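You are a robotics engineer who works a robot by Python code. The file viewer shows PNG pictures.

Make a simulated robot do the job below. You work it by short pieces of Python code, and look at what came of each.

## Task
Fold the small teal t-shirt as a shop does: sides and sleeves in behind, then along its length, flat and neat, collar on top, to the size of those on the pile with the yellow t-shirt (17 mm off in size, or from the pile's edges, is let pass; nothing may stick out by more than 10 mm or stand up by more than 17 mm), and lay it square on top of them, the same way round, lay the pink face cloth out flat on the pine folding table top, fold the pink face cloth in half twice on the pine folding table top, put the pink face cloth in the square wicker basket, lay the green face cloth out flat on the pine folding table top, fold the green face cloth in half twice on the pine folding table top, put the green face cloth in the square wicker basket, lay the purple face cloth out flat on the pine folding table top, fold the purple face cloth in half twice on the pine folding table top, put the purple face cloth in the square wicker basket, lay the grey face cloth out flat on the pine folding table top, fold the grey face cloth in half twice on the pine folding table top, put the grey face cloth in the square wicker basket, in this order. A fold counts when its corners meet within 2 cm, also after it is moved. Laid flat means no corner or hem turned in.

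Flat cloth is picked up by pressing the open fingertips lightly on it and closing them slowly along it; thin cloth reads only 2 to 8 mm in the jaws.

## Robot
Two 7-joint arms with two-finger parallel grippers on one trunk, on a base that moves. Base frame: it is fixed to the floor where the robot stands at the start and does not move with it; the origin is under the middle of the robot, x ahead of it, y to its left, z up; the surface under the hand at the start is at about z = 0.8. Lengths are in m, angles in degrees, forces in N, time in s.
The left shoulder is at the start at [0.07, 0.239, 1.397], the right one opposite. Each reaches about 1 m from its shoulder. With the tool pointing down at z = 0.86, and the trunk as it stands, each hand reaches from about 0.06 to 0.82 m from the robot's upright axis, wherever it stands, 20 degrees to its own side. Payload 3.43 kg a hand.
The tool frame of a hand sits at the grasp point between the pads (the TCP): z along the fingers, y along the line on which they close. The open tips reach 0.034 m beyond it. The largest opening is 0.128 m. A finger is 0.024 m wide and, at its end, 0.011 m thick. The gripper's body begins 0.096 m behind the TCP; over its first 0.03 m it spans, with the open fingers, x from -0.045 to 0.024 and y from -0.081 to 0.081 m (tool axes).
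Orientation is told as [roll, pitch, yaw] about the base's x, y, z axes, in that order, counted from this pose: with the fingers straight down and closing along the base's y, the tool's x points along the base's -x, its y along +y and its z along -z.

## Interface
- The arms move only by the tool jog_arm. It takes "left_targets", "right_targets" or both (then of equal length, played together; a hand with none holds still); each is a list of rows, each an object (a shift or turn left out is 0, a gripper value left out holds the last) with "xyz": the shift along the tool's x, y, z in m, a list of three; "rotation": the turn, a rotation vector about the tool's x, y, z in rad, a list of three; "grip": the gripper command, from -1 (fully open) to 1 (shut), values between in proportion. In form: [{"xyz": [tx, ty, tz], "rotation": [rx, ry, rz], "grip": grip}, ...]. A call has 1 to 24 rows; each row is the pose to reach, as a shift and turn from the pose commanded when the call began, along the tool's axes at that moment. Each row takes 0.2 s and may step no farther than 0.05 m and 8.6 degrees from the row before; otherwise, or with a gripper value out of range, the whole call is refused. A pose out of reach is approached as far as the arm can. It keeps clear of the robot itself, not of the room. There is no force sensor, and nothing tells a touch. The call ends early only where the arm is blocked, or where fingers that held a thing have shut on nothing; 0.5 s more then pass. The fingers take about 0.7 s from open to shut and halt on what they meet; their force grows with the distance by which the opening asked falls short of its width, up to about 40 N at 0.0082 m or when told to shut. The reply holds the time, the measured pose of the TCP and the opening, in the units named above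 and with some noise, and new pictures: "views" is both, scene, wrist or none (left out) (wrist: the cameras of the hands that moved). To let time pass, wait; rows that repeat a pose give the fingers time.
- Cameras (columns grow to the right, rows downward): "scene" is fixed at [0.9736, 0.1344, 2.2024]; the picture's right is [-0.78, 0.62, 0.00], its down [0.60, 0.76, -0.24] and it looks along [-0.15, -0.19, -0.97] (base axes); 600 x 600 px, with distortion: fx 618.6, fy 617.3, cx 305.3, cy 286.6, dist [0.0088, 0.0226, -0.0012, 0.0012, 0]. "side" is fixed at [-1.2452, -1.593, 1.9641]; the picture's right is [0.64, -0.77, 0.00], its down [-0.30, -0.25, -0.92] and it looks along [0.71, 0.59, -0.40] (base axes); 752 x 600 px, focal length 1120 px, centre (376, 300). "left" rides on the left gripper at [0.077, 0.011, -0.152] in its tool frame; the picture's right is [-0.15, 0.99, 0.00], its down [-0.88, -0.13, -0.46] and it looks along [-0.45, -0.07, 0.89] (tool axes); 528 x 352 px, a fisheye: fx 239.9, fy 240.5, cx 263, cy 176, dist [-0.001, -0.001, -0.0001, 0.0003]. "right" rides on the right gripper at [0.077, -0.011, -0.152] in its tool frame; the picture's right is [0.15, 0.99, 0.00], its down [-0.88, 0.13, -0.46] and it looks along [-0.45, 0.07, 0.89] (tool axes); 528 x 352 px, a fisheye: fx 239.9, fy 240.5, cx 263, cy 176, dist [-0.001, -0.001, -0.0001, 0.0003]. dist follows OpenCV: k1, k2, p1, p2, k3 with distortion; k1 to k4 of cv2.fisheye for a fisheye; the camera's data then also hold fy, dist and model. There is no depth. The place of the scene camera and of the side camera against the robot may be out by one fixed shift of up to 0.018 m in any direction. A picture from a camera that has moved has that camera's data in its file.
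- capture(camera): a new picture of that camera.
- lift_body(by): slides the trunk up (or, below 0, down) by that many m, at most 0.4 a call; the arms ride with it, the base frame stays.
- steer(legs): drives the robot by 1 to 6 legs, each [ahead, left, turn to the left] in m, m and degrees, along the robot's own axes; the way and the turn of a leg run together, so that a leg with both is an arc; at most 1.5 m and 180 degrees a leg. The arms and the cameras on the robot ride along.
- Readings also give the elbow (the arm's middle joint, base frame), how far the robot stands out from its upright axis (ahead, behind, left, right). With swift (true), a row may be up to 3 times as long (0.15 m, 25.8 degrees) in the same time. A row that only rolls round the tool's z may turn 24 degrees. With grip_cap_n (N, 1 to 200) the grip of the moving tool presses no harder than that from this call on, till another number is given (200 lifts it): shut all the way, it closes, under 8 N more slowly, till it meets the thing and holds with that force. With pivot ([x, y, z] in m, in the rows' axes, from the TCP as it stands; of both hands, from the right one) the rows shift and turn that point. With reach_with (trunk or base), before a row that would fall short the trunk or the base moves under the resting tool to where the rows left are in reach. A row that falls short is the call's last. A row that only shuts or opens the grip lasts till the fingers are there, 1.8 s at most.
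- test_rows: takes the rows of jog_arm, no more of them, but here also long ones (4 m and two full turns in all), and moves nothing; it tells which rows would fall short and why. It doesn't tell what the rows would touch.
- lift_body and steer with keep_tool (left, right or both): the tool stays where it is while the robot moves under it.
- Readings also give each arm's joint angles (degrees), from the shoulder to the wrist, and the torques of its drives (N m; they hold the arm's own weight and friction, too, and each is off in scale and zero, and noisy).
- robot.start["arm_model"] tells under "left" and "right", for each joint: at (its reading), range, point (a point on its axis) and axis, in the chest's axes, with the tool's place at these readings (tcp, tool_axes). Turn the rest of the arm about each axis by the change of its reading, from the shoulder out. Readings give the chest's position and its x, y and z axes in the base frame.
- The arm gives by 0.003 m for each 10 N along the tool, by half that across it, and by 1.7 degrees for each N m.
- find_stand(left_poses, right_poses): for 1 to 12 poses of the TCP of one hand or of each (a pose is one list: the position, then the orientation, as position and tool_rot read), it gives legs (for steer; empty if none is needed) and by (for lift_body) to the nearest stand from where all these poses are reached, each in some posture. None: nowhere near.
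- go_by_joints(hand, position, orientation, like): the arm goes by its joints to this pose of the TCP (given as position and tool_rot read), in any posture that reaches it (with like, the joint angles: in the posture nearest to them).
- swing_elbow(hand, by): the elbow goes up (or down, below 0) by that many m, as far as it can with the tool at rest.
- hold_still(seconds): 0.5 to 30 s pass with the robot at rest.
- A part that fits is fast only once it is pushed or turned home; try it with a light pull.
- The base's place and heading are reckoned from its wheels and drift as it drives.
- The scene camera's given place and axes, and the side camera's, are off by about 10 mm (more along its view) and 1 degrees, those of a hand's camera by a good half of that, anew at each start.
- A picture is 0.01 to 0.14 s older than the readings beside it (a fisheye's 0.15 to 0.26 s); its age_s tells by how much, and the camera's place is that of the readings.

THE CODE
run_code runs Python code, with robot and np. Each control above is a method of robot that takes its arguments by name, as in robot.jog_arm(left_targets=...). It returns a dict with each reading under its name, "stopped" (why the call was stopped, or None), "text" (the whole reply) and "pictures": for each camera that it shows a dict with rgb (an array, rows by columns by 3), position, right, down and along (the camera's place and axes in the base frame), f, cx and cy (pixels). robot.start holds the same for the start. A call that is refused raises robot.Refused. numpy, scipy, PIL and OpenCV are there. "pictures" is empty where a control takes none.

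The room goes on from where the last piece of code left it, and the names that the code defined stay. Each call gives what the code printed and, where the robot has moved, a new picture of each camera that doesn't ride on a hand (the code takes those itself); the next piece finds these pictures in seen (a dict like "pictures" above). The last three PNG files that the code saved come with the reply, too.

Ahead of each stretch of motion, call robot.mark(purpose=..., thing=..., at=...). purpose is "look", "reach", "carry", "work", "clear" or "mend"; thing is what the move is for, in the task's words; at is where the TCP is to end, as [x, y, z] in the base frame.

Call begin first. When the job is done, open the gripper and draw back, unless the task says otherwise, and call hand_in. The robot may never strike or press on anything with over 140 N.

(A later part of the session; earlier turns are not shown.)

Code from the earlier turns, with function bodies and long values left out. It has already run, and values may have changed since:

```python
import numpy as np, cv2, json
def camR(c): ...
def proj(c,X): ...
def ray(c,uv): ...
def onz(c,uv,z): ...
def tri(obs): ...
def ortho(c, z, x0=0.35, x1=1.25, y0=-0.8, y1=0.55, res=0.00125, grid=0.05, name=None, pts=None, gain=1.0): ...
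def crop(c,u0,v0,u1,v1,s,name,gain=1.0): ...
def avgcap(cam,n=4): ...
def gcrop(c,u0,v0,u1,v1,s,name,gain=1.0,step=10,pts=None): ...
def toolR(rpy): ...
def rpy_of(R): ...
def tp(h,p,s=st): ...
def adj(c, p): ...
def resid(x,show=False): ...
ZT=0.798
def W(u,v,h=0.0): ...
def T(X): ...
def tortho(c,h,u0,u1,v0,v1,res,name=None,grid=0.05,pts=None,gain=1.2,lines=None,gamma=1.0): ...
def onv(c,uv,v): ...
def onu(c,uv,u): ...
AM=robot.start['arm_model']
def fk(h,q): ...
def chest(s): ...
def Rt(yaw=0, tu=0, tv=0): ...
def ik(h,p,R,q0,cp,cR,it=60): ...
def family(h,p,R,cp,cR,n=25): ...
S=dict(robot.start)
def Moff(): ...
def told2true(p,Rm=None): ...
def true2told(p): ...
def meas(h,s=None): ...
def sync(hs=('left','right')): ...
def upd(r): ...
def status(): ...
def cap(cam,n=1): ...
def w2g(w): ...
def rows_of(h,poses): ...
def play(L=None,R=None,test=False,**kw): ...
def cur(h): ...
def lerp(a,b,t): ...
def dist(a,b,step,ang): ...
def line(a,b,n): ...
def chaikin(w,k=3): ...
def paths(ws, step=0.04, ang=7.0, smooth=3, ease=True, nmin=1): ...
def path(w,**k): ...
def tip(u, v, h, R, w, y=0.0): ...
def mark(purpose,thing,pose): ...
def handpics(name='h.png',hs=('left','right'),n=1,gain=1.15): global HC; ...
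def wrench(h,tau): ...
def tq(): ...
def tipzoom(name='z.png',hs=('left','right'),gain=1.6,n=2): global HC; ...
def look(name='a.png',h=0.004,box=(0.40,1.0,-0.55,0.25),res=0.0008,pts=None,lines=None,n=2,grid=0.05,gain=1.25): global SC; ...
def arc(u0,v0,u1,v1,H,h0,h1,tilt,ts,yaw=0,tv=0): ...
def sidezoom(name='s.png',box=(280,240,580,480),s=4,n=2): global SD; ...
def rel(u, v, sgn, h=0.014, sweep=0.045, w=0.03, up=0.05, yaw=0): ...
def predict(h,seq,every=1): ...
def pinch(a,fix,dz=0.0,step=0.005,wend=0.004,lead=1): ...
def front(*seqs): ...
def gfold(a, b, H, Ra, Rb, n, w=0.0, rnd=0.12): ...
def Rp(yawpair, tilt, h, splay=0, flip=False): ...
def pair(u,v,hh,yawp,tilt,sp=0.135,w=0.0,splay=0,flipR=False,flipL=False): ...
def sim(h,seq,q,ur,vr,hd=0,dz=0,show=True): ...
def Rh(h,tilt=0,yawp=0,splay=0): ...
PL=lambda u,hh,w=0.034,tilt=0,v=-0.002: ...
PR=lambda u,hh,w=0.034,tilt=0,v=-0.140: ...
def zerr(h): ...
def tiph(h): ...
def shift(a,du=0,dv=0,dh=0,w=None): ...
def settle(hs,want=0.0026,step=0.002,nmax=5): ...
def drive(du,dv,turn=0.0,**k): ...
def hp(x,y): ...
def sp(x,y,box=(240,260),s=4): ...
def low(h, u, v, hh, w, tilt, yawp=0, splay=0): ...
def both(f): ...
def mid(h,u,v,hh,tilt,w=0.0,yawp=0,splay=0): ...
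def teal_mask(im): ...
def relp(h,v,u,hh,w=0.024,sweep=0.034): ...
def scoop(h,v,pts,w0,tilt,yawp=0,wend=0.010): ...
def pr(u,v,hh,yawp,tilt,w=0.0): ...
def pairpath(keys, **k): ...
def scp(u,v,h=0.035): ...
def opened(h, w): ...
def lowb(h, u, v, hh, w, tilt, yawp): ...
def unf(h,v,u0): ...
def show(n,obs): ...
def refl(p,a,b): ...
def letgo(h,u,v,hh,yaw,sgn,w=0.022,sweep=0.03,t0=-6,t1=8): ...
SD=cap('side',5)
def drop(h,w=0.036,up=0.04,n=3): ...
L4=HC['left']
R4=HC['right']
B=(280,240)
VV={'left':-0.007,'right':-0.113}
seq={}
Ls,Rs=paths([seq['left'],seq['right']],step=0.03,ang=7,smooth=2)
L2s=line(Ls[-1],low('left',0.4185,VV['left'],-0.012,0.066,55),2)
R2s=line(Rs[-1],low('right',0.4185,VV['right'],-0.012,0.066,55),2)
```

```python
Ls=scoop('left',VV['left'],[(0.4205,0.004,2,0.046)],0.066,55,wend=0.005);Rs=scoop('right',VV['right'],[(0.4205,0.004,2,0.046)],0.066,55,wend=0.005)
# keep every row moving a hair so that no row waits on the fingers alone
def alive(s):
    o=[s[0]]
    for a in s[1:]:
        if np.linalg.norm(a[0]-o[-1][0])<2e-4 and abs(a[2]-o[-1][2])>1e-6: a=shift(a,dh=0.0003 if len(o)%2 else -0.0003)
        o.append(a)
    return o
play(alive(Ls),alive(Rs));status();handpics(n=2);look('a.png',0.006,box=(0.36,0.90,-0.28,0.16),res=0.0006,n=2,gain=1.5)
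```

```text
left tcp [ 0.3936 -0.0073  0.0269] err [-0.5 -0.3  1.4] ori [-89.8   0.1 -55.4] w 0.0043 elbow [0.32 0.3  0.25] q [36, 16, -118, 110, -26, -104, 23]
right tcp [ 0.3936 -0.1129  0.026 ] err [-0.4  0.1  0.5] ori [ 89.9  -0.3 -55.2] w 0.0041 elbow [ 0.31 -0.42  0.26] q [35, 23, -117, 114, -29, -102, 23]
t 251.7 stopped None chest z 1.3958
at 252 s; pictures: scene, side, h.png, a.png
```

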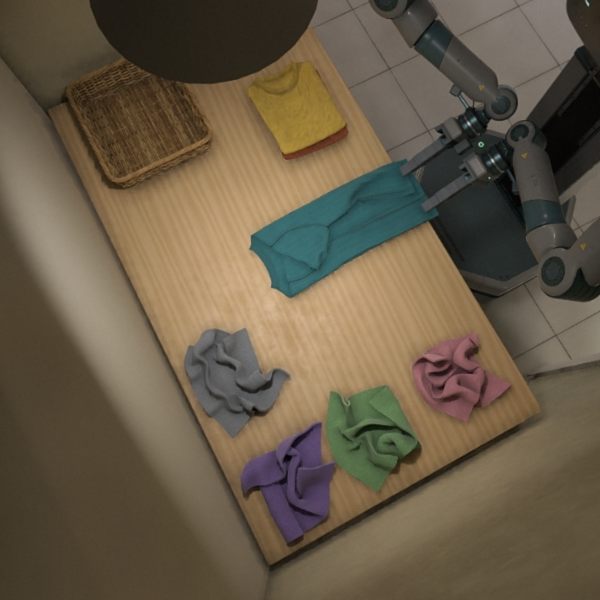

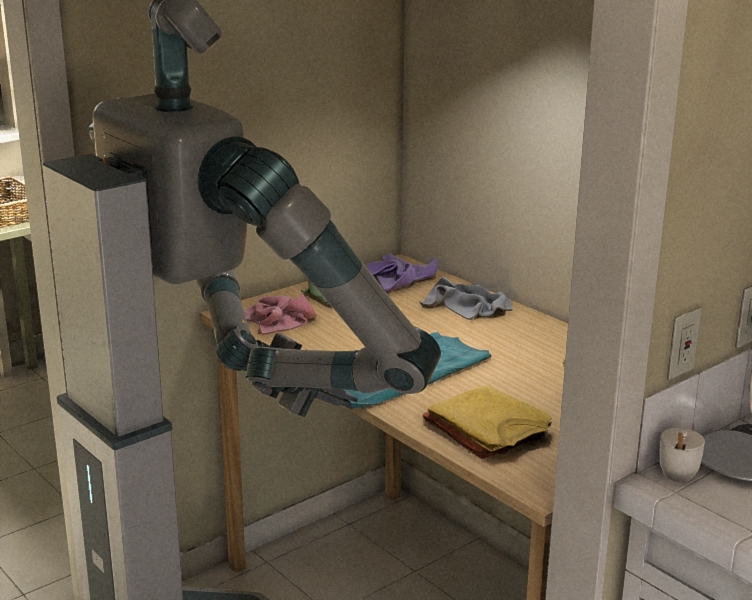

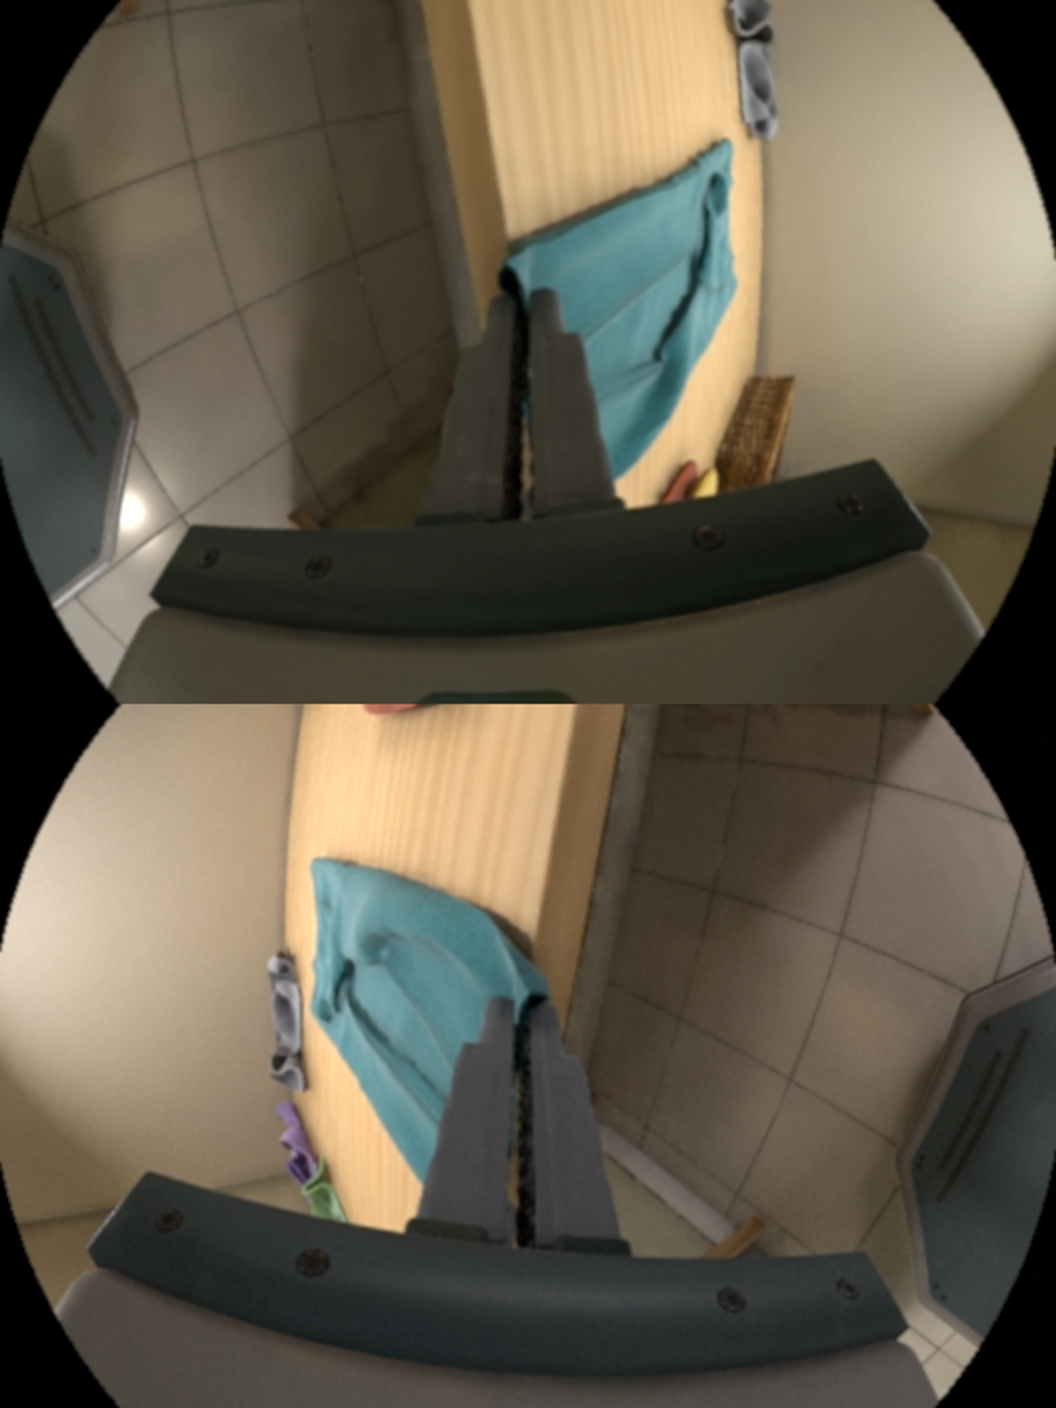

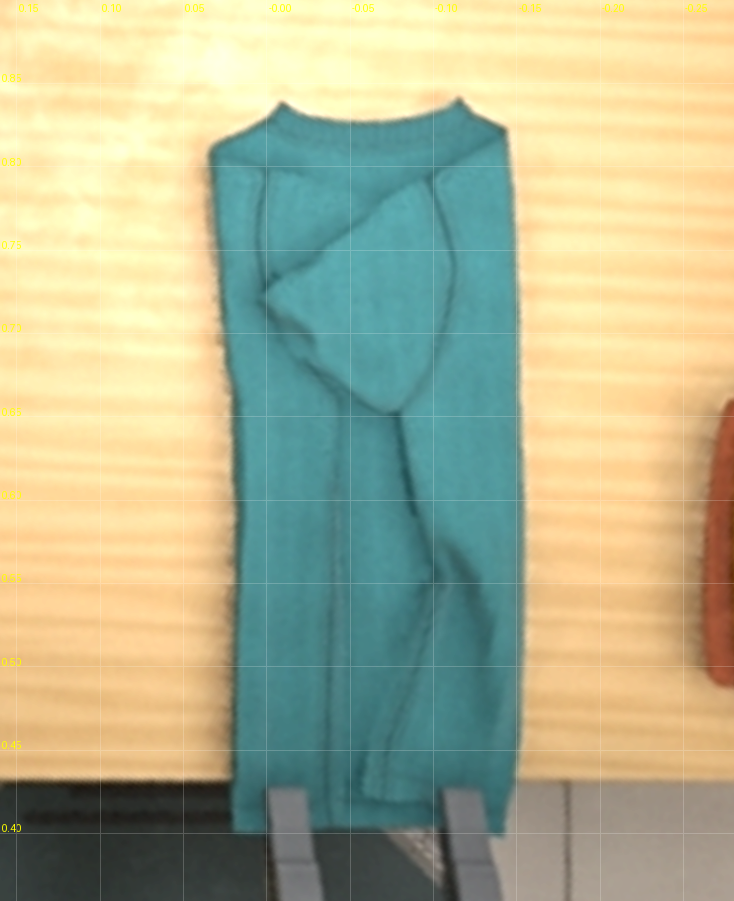

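```python
SP=0.106;VC=-0.060
keys=[(0.4215,VC,0.0065,0,55),(0.385,VC,0.035,0,50),(0.338,VC,0.095,0,36),(0.342,VC,0.128,0,28),(0.385,VC,0.158,0,18)]
Ls,Rs=pairpath(keys,step=0.022,ang=6)
predict('left',Ls);predict('right',Rs);r=play(Ls,Rs,test=True)
if 'every row' in r['text']:
    mark('work','teal t-shirt',Ls[-1]);play(Ls,Rs);status();handpics(n=2);sidezoom(box=(260,260,560,480));look('a.png',0.006,box=(0.36,0.90,-0.28,0.16),res=0.0006,n=2,gain=1.5)
```

```text
left elbow v range 0.03 0.31 h min 0.17 end [0.04 0.03 0.21] q [-11, -21, -31, 137, -35, -115, -86] res 0.0001
right elbow v range -0.43 -0.11 h min 0.17 end [ 0.04 -0.11  0.21] q [-12, -21, -22, 142, -32, -115, -94] res 0.0002
test 11 rows: left hand would fall short: row 10, 11 (row 10: the arm would meet the robot's body; short by 0.015 m and 3.0 degrees; another posture of the arm reaches the last pose; with reach_with the robot looks for a place from which the rows are in reach)
right hand would fall short: row 10, 11 (row 10: the arm would meet the robot's body; short by 0.009 m and 2.0 degrees; another posture of the arm reaches the last pose; with reach_with the robot looks for a place from which the rows are in reach)
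at 252 s; pictures: scene, side
```

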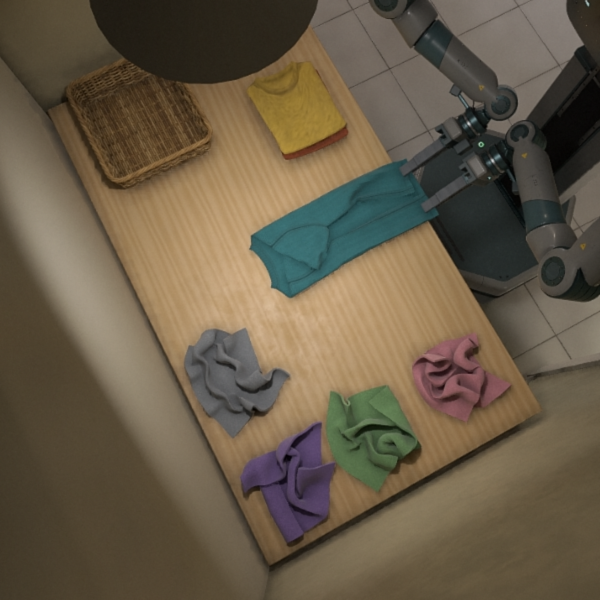

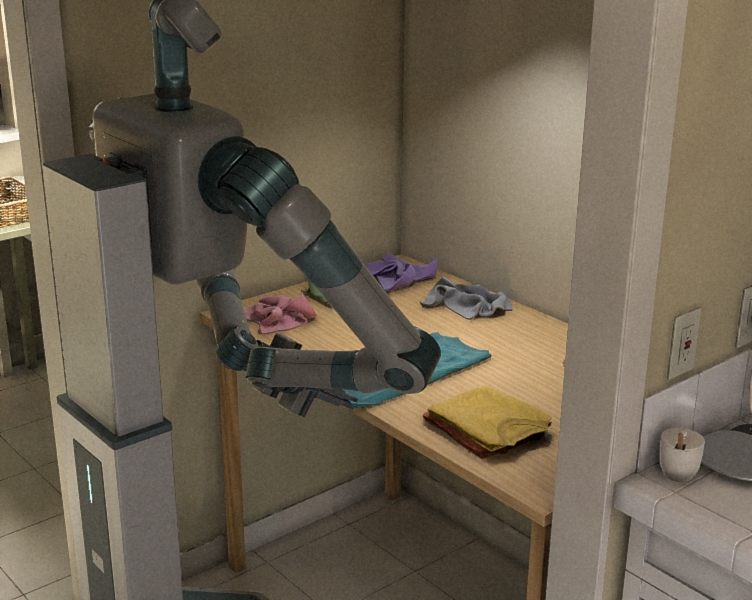

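```python
for ts in [(38,20,14,8),(42,26,18,10),(35,12,6,2)]:
    keys=[(0.4215,VC,0.0065,0,55),(0.395,VC,0.033,0,ts[0]),(0.338,VC,0.090,0,ts[1]),(0.342,VC,0.125,0,ts[2]),(0.385,VC,0.158,0,ts[3]),(0.475,VC,0.19,0,0),(0.58,VC,0.12,0,-12),(0.648,VC,0.025,0,-20)]
    Ls,Rs=pairpath(keys,step=0.025,ang=7);print(ts,len(Ls))
    E=predict('left',Ls);predict('right',Rs);print(E[::3].round(2).tolist());r=play(Ls,Rs,test=True)
```

```text
(38, 20, 14, 8) 24
left elbow v range 0.14 0.31 h min 0.25 end [0.46 0.14 0.4 ] q [60, -5, -71, 27, 67, -90, -60] res 0.0001
right elbow v range -0.44 -0.27 h min 0.26 end [ 0.46 -0.27  0.39] q [59, 4, -75, 38, 72, -90, -57] res 0.0001
[[0.32, 0.3, 0.25], [0.34, 0.31, 0.27], [0.36, 0.31, 0.28], [0.39, 0.31, 0.32], [0.42, 0.31, 0.35], [0.43, 0.3, 0.37], [0.44, 0.27, 0.37], [0.45, 0.2, 0.38]]
test 24 rows: every row is in reach
(42, 26, 18, 10) 24
left elbow v range 0.14 0.32 h min 0.25 end [0.46 0.14 0.4 ] q [60, -5, -74, 27, 70, -89, -60] res 0.0001
right elbow v range -0.44 -0.27 h min 0.26 end [ 0.46 -0.27  0.39] q [59, 4, -73, 38, 71, -91, -57] res 0.0001
[[0.32, 0.3, 0.25], [0.33, 0.31, 0.26], [0.37, 0.3, 0.3], [0.41, 0.32, 0.34], [0.43, 0.32, 0.37], [0.44, 0.31, 0.38], [0.45, 0.27, 0.38], [0.46, 0.21, 0.38]]
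test 24 rows: every row is in reach
(35, 12, 6, 2) 25
left elbow v range 0.14 0.32 h min 0.25 end [0.46 0.14 0.4 ] q [60, -5, -72, 27, 69, -90, -60] res 0.0001
right elbow v range -0.44 -0.27 h min 0.26 end [ 0.46 -0.27  0.39] q [60, 4, -77, 38, 74, -90, -57] res 0.0001
[[0.32, 0.3, 0.25], [0.34, 0.32, 0.27], [0.36, 0.32, 0.29], [0.39, 0.31, 0.32], [0.42, 0.32, 0.35], [0.43, 0.31, 0.37], [0.44, 0.28, 0.37], [0.45, 0.23, 0.38], [0.46, 0.14, 0.4]]
test 25 rows: every row is in reach
at 252 s; pictures: scene, side
```

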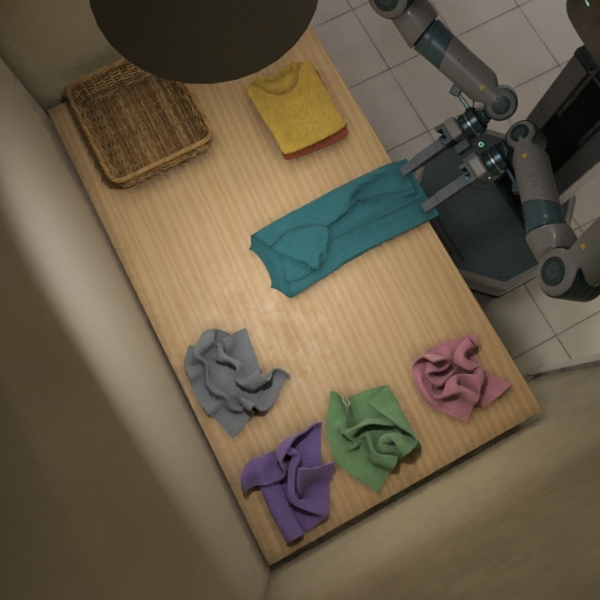

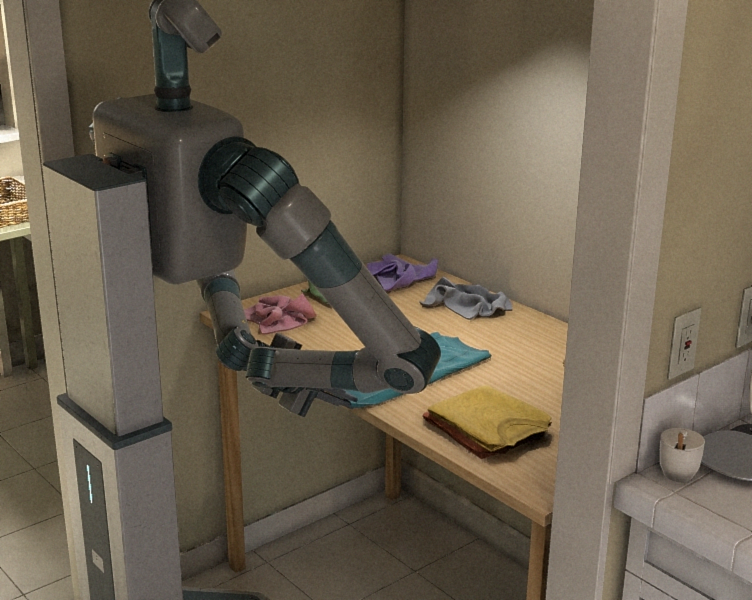

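```python
keys=[(0.4215,VC,0.0065,0,55),(0.393,VC,0.033,0,42),(0.333,VC,0.090,0,26),(0.338,VC,0.126,0,18),(0.385,VC,0.158,0,10)]
Ls,Rs=pairpath(keys,step=0.022,ang=6)
mark('work','teal t-shirt',Ls[-1]);play(Ls,Rs);status();handpics(n=2);sidezoom(box=(260,260,560,480));look('a.png',0.006,box=(0.36,0.90,-0.28,0.16),res=0.0006,n=2,gain=1.5)
```

```text
left tcp [ 0.3783 -0.0069  0.1922] err [-0.8  0.1  0.7] ori [-89.8   0.  -10.1] w 0.0041 elbow [0.45 0.31 0.4 ] q [62, 18, -98, 134, 51, -102, 25]
right tcp [ 0.3782 -0.1126  0.1916] err [-0.9  0.4  0.1] ori [ 90.2   0.1 -10.3] w 0.0041 elbow [ 0.42 -0.43  0.37] q [56, 27, -91, 139, 47, -105, 17]
t 254.4 stopped None chest z 1.3956
at 255 s; pictures: scene, side, h.png, s.png, a.png
```

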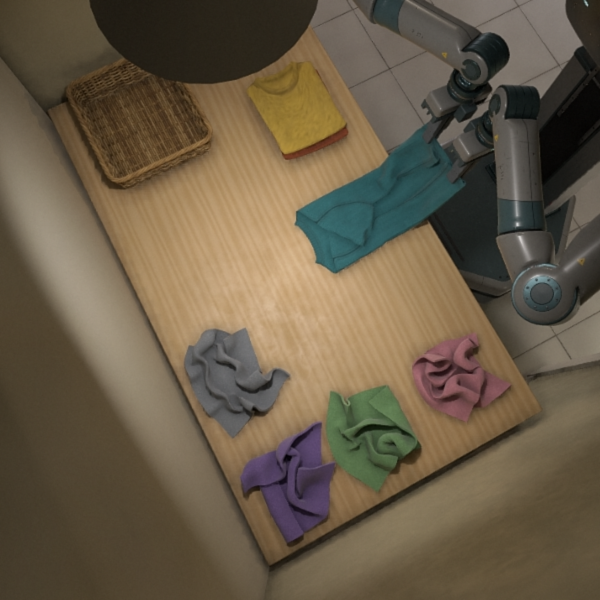

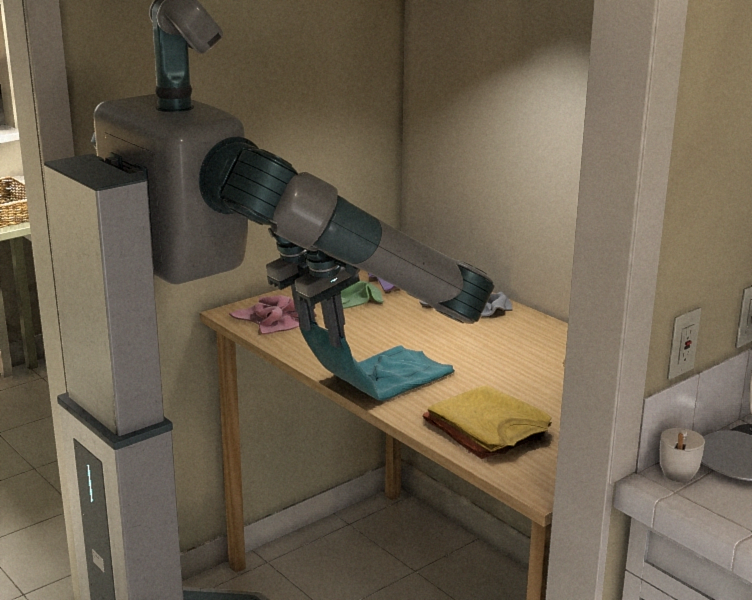

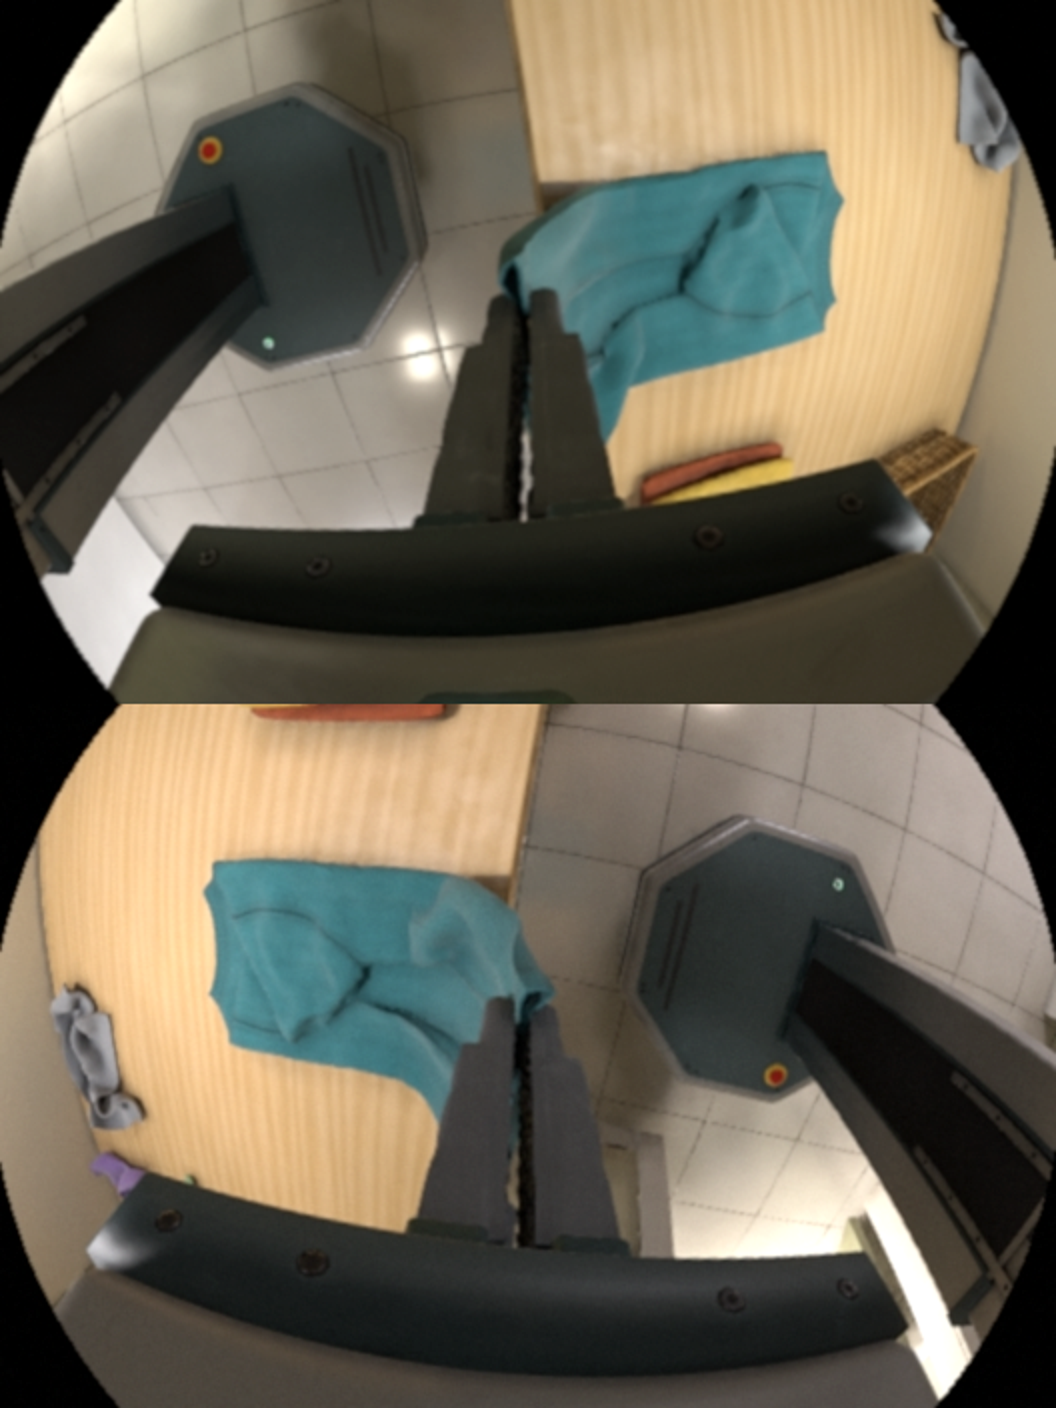

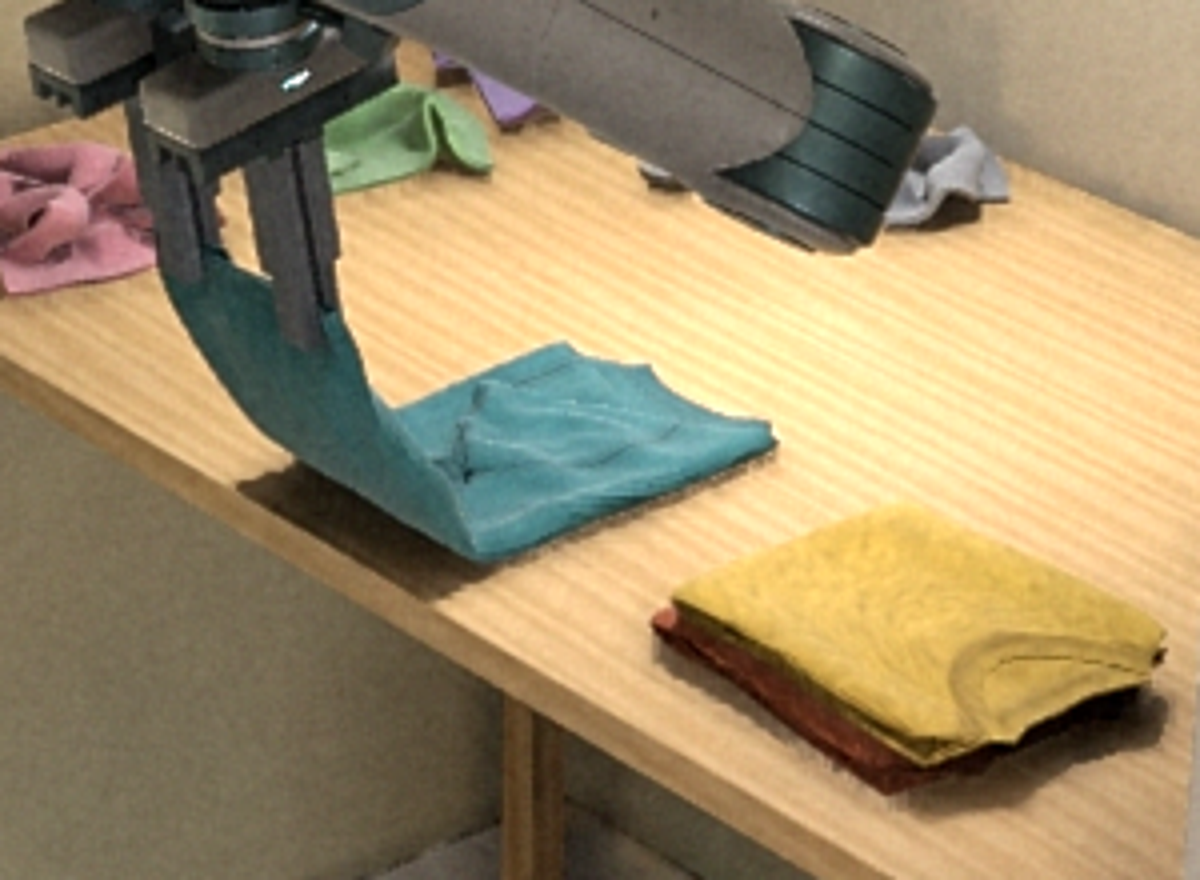

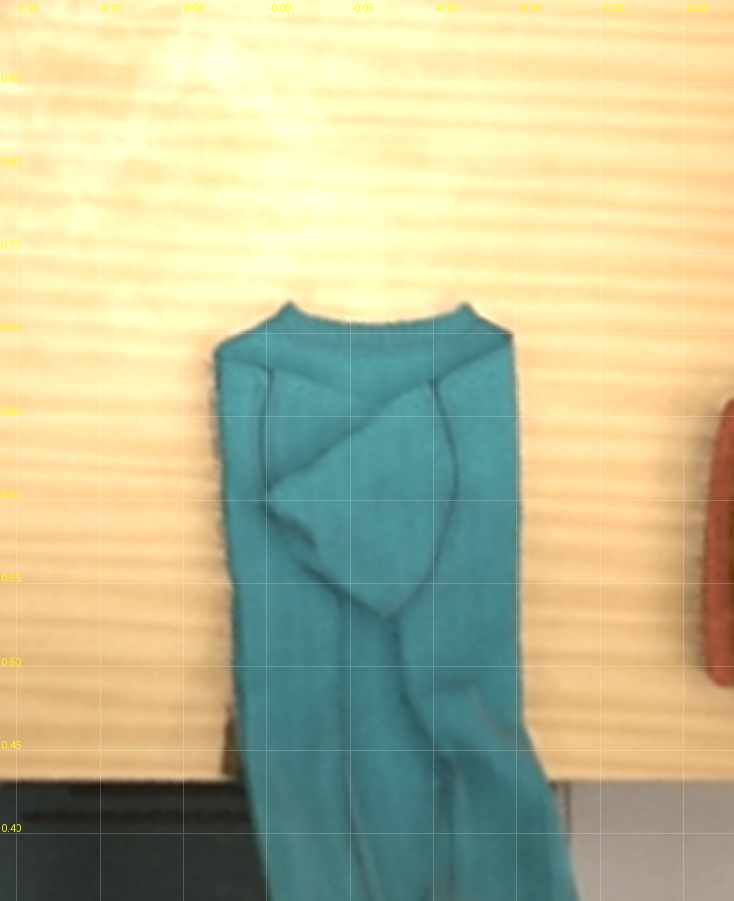

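```python
keys=[(0.385,VC,0.158,0,10),(0.45,VC,0.184,0.3,3),(0.52,VC,0.182,0.6,-4),(0.585,VC+0.001,0.140,1,-11),(0.638,VC+0.002,0.080,1.5,-16),(0.671,VC+0.002,0.025,1.5,-18)]
Ls,Rs=pairpath(keys,step=0.022,ang=6)
predict('left',Ls);predict('right',Rs);r=play(Ls,Rs,test=True)
if 'every row' in r['text']:
    mark('work','teal t-shirt',Ls[-1]);play(Ls,Rs);status();handpics(n=2);sidezoom(box=(300,280,560,460),s=5);look('a.png',0.012,box=(0.40,0.80,-0.25,0.12),res=0.0005,n=3,gain=1.5)
```

```text
left elbow v range 0.12 0.33 h min 0.41 end [0.47 0.12 0.42] q [64, -7, -87, 20, 84, -84, -62] res 0.0013
right elbow v range -0.45 -0.25 h min 0.38 end [ 0.47 -0.25  0.41] q [63, 1, -82, 30, 78, -86, -62] res 0.0001
test 19 rows: every row is in reach
left tcp [ 0.682  -0.0057  0.0568] err [ 1.9 -0.9 -0.5] ori [-88.7  -0.4  17.7] w 0.0041 elbow [0.47 0.14 0.41] q [64, -5, -85, 26, 81, -84, -58]
right tcp [ 0.6824 -0.1109  0.0582] err [-0.5 -0.2  0.9] ori [91.3 -0.3 17.8] w 0.0041 elbow [ 0.47 -0.27  0.4 ] q [63, 4, -83, 37, 79, -86, -58]
t 260.4 stopped None chest z 1.3954
at 261 s; pictures: scene, side, h.png, s.png, a.png
```

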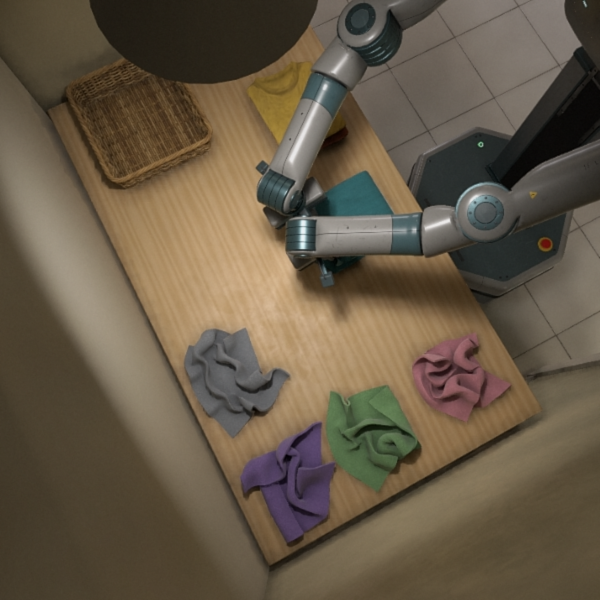

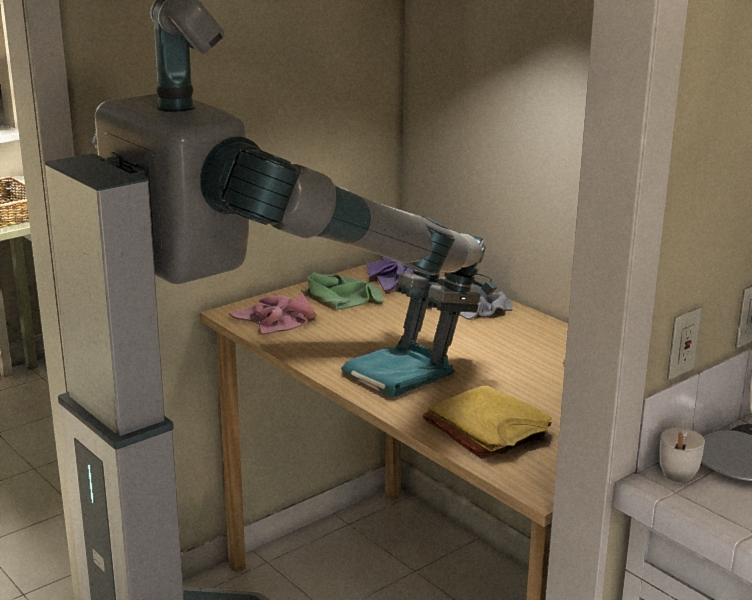

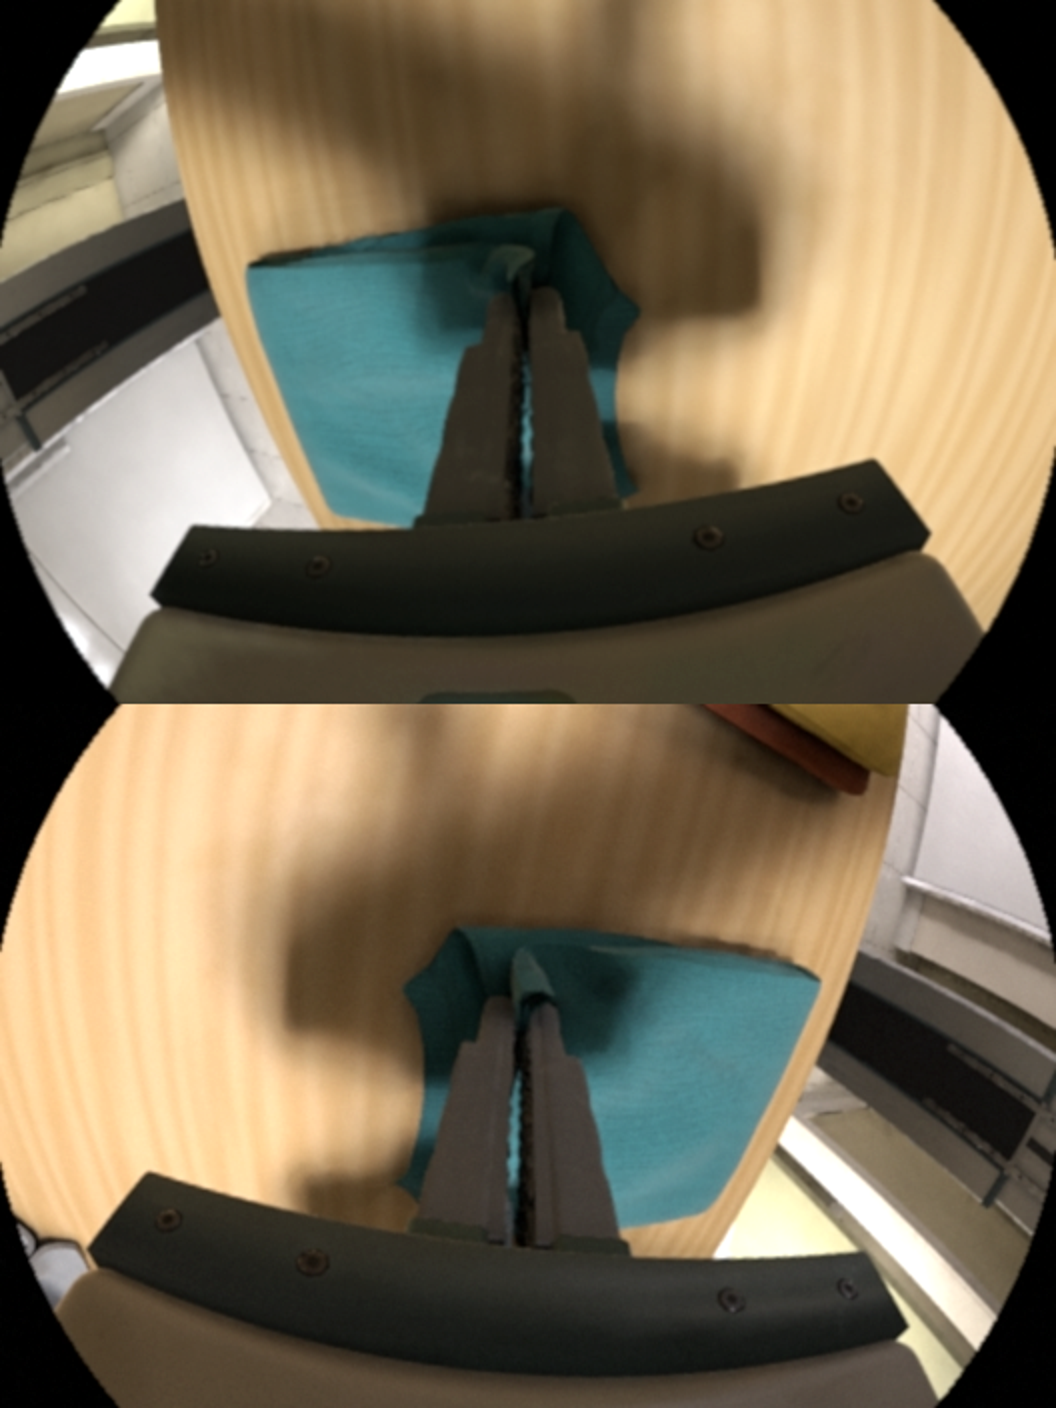

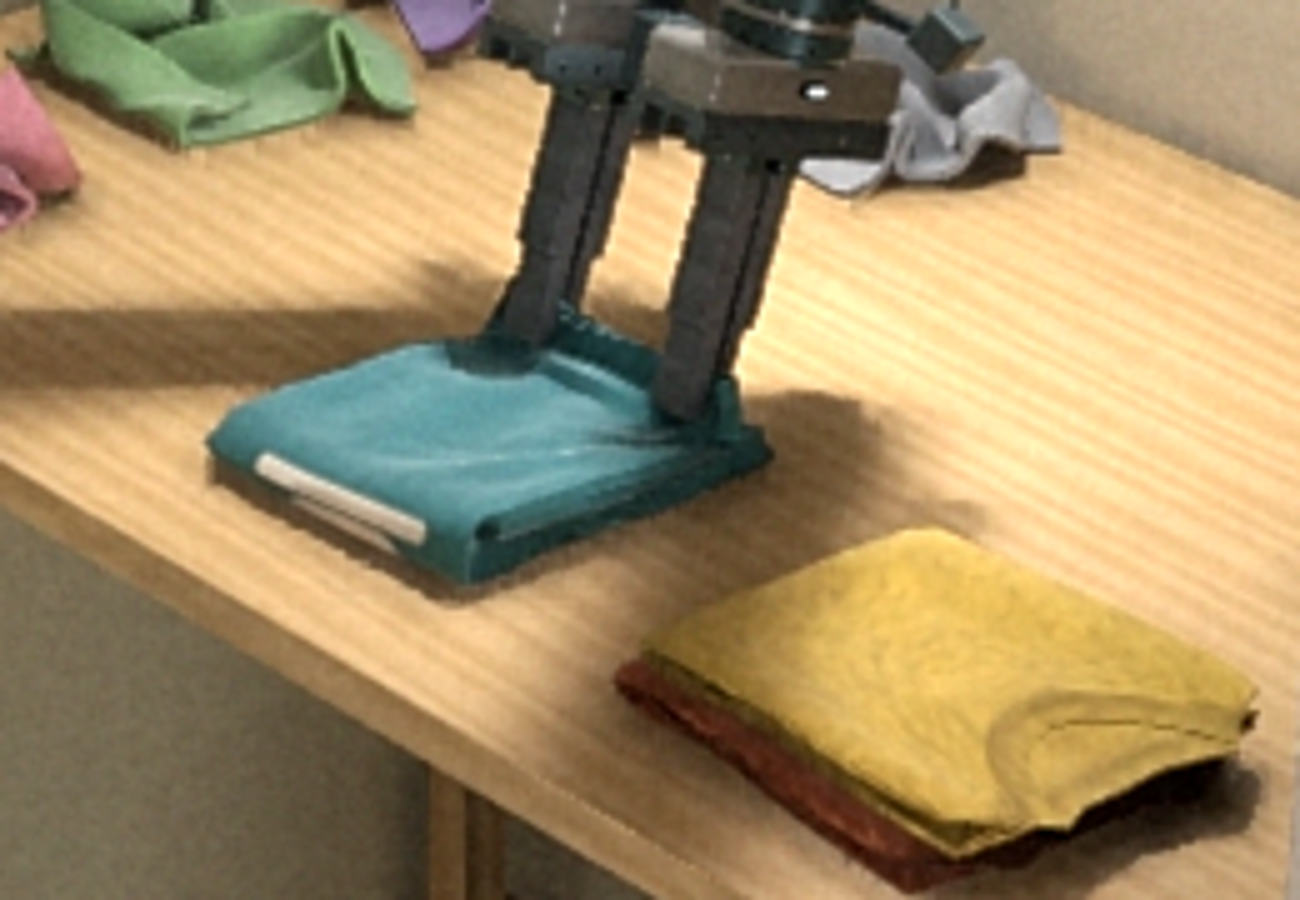

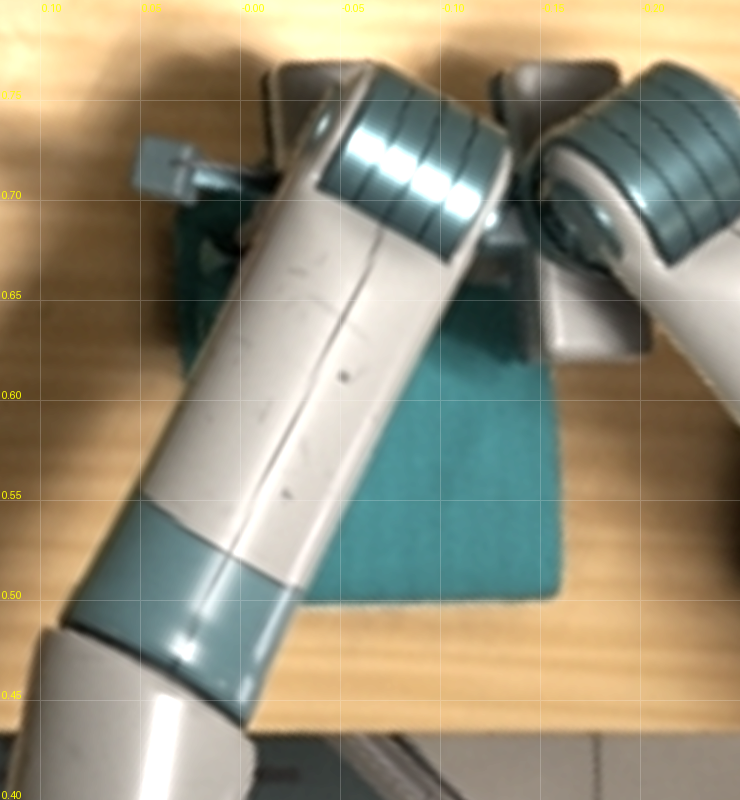

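```python
VV={'left':-0.005,'right':-0.111};UU={'left':0.668,'right':0.671};seq={}
for h in VV:
    a=low(h,UU[h]-0.002,VV[h],0.028,0.026,-12,1.5);b=low(h,UU[h]-0.001,VV[h],0.032,0.044,-4,1.5)
    seq[h]=[lerp(cur(h),a,0.3)[:2]+(0.026,),lerp(cur(h),a,0.7)[:2]+(0.03,),a[:2]+(0.04,)]+[x[:2]+(0.044,) for x in line(a,b,2)]
mark('clear','teal t-shirt',seq['left'][-1]);play(seq['left'],seq['right']);status();tipzoom();sidezoom(box=(330,320,470,410),s=8)
```

```text
left tcp [ 0.6905 -0.0049  0.065 ] err [-0.8 -0.5  0.6] ori [-88.6   0.    4.2] w 0.0441 elbow [0.47 0.22 0.41] q [64, 6, -90, 54, 73, -76, -40]
right tcp [ 0.6935 -0.1099  0.0655] err [-0.8  0.4  1.1] ori [91.4 -0.1  3.9] w 0.0441 elbow [ 0.47 -0.33  0.4 ] q [62, 12, -85, 59, 70, -78, -43]
t 263.1 stopped None chest z 1.3956
at 263 s; pictures: scene, side, z.png, s.png
```

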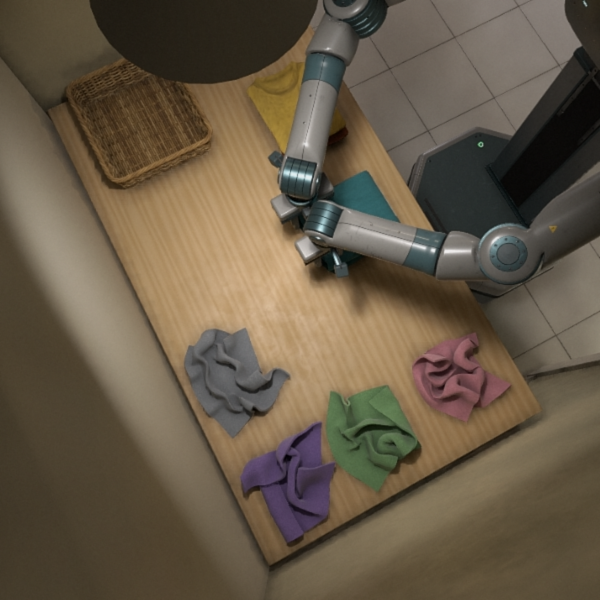

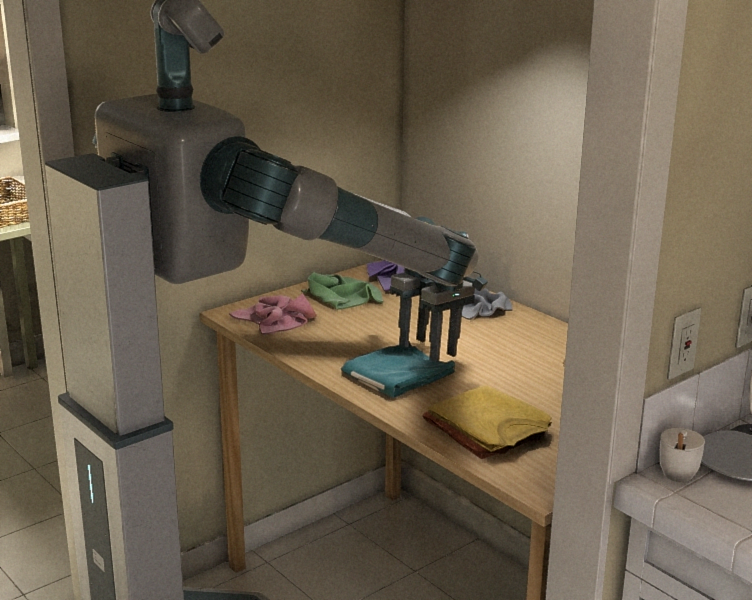

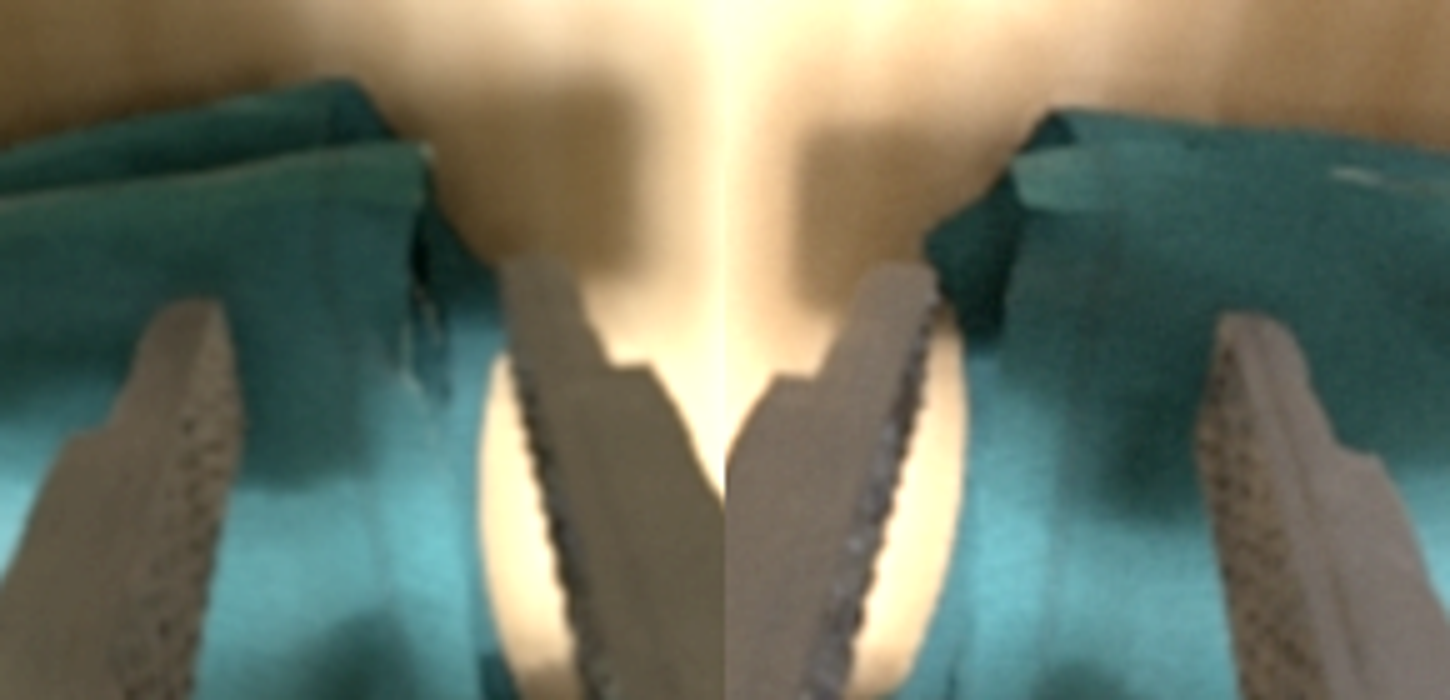

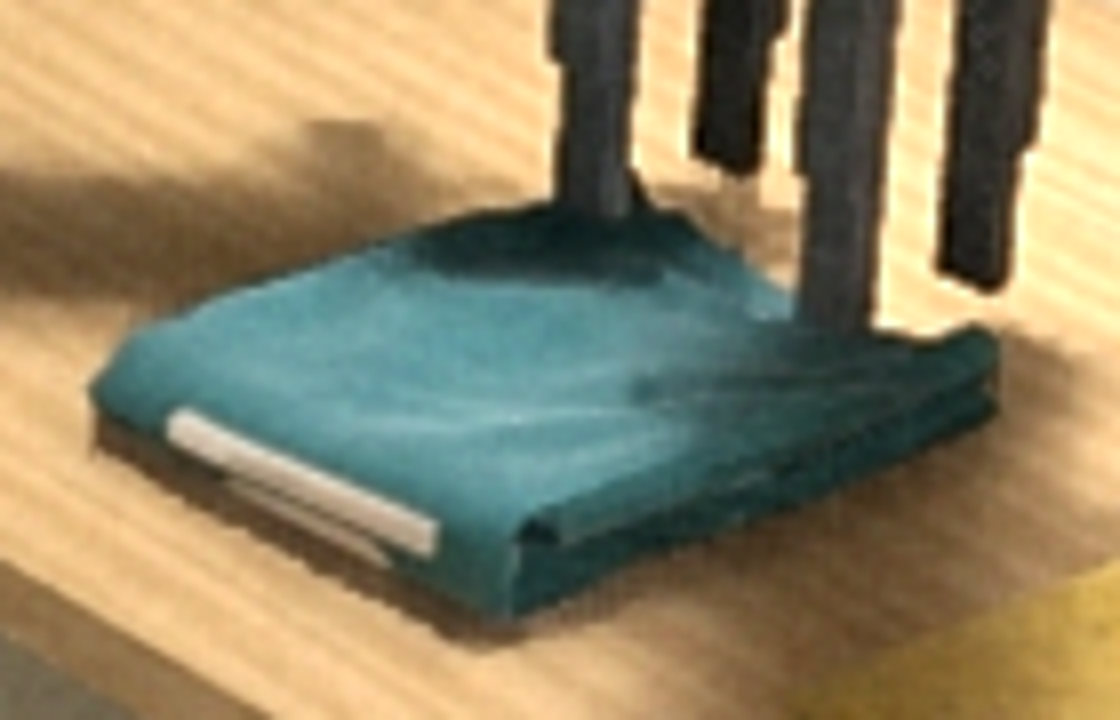

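```python
CU,CV=0.603,-0.063
gl=tip(CU,CV,0.045,Rt(-140,0,0),0.122);gr=mid('right',0.37,-0.215,0.075,25,0.07)
Lw=[cur('left'),tip(0.665,-0.005,0.07,Rt(-100,0,0),0.08),tip(0.62,-0.04,0.065,Rt(-130,0,0),0.122),gl]
Rw=[cur('right'),mid('right',0.67,-0.15,0.08,0,0.05),mid('right',0.50,-0.235,0.09,12,0.07),gr]
Ls,Rs=paths([Lw,Rw],step=0.04,ang=7)
predict('left',Ls);predict('right',Rs);r=play(Ls,Rs,test=True)
rot=[tip(CU,CV,0.011,Rt(y,0,0),0.122) for y in np.linspace(-140,38,24)]
predict('left',Ls+rot)
if 'every row' in r['text']:
    mark('reach','teal t-shirt',gl);play(Ls,Rs);status();handpics(n=2);sidezoom(box=(300,280,560,460),s=5);look('a.png',0.012,box=(0.40,0.80,-0.25,0.12),res=0.0005,n=3,gain=1.5)
```

```text
left elbow v range 0.23 0.26 h min 0.41 end [0.48 0.23 0.42] q [66, 8, -98, 76, 69, -74, -68] res 0.0002
right elbow v range -0.56 -0.35 h min 0.34 end [ 0.3  -0.55  0.34] q [40, 44, -102, 141, 7, -95, 9] res 0.0001
test 11 rows: every row is in reach
left elbow v range 0.21 0.26 h min 0.32 end [0.41 0.21 0.32] q [48, 5, -71, 72, 46, -88, 98] res 0.0002
left tcp [ 0.6012 -0.0641  0.08  ] err [-1.8 -1.1  1. ] ori [-1.399e+02  3.000e-01  1.000e-01] w 0.1212 elbow [0.48 0.23 0.42] q [66, 8, -98, 77, 69, -74, -66]
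right tcp [ 0.3557 -0.2148  0.1062] err [0.1 0.2 0.4] ori [ 90.   -0.1 -24.9] w 0.0693 elbow [ 0.3  -0.55  0.34] q [40, 44, -101, 141, 7, -96, 9]
t 266.6 stopped None chest z 1.3962
at 267 s; pictures: scene, side, h.png, s.png, a.png
```

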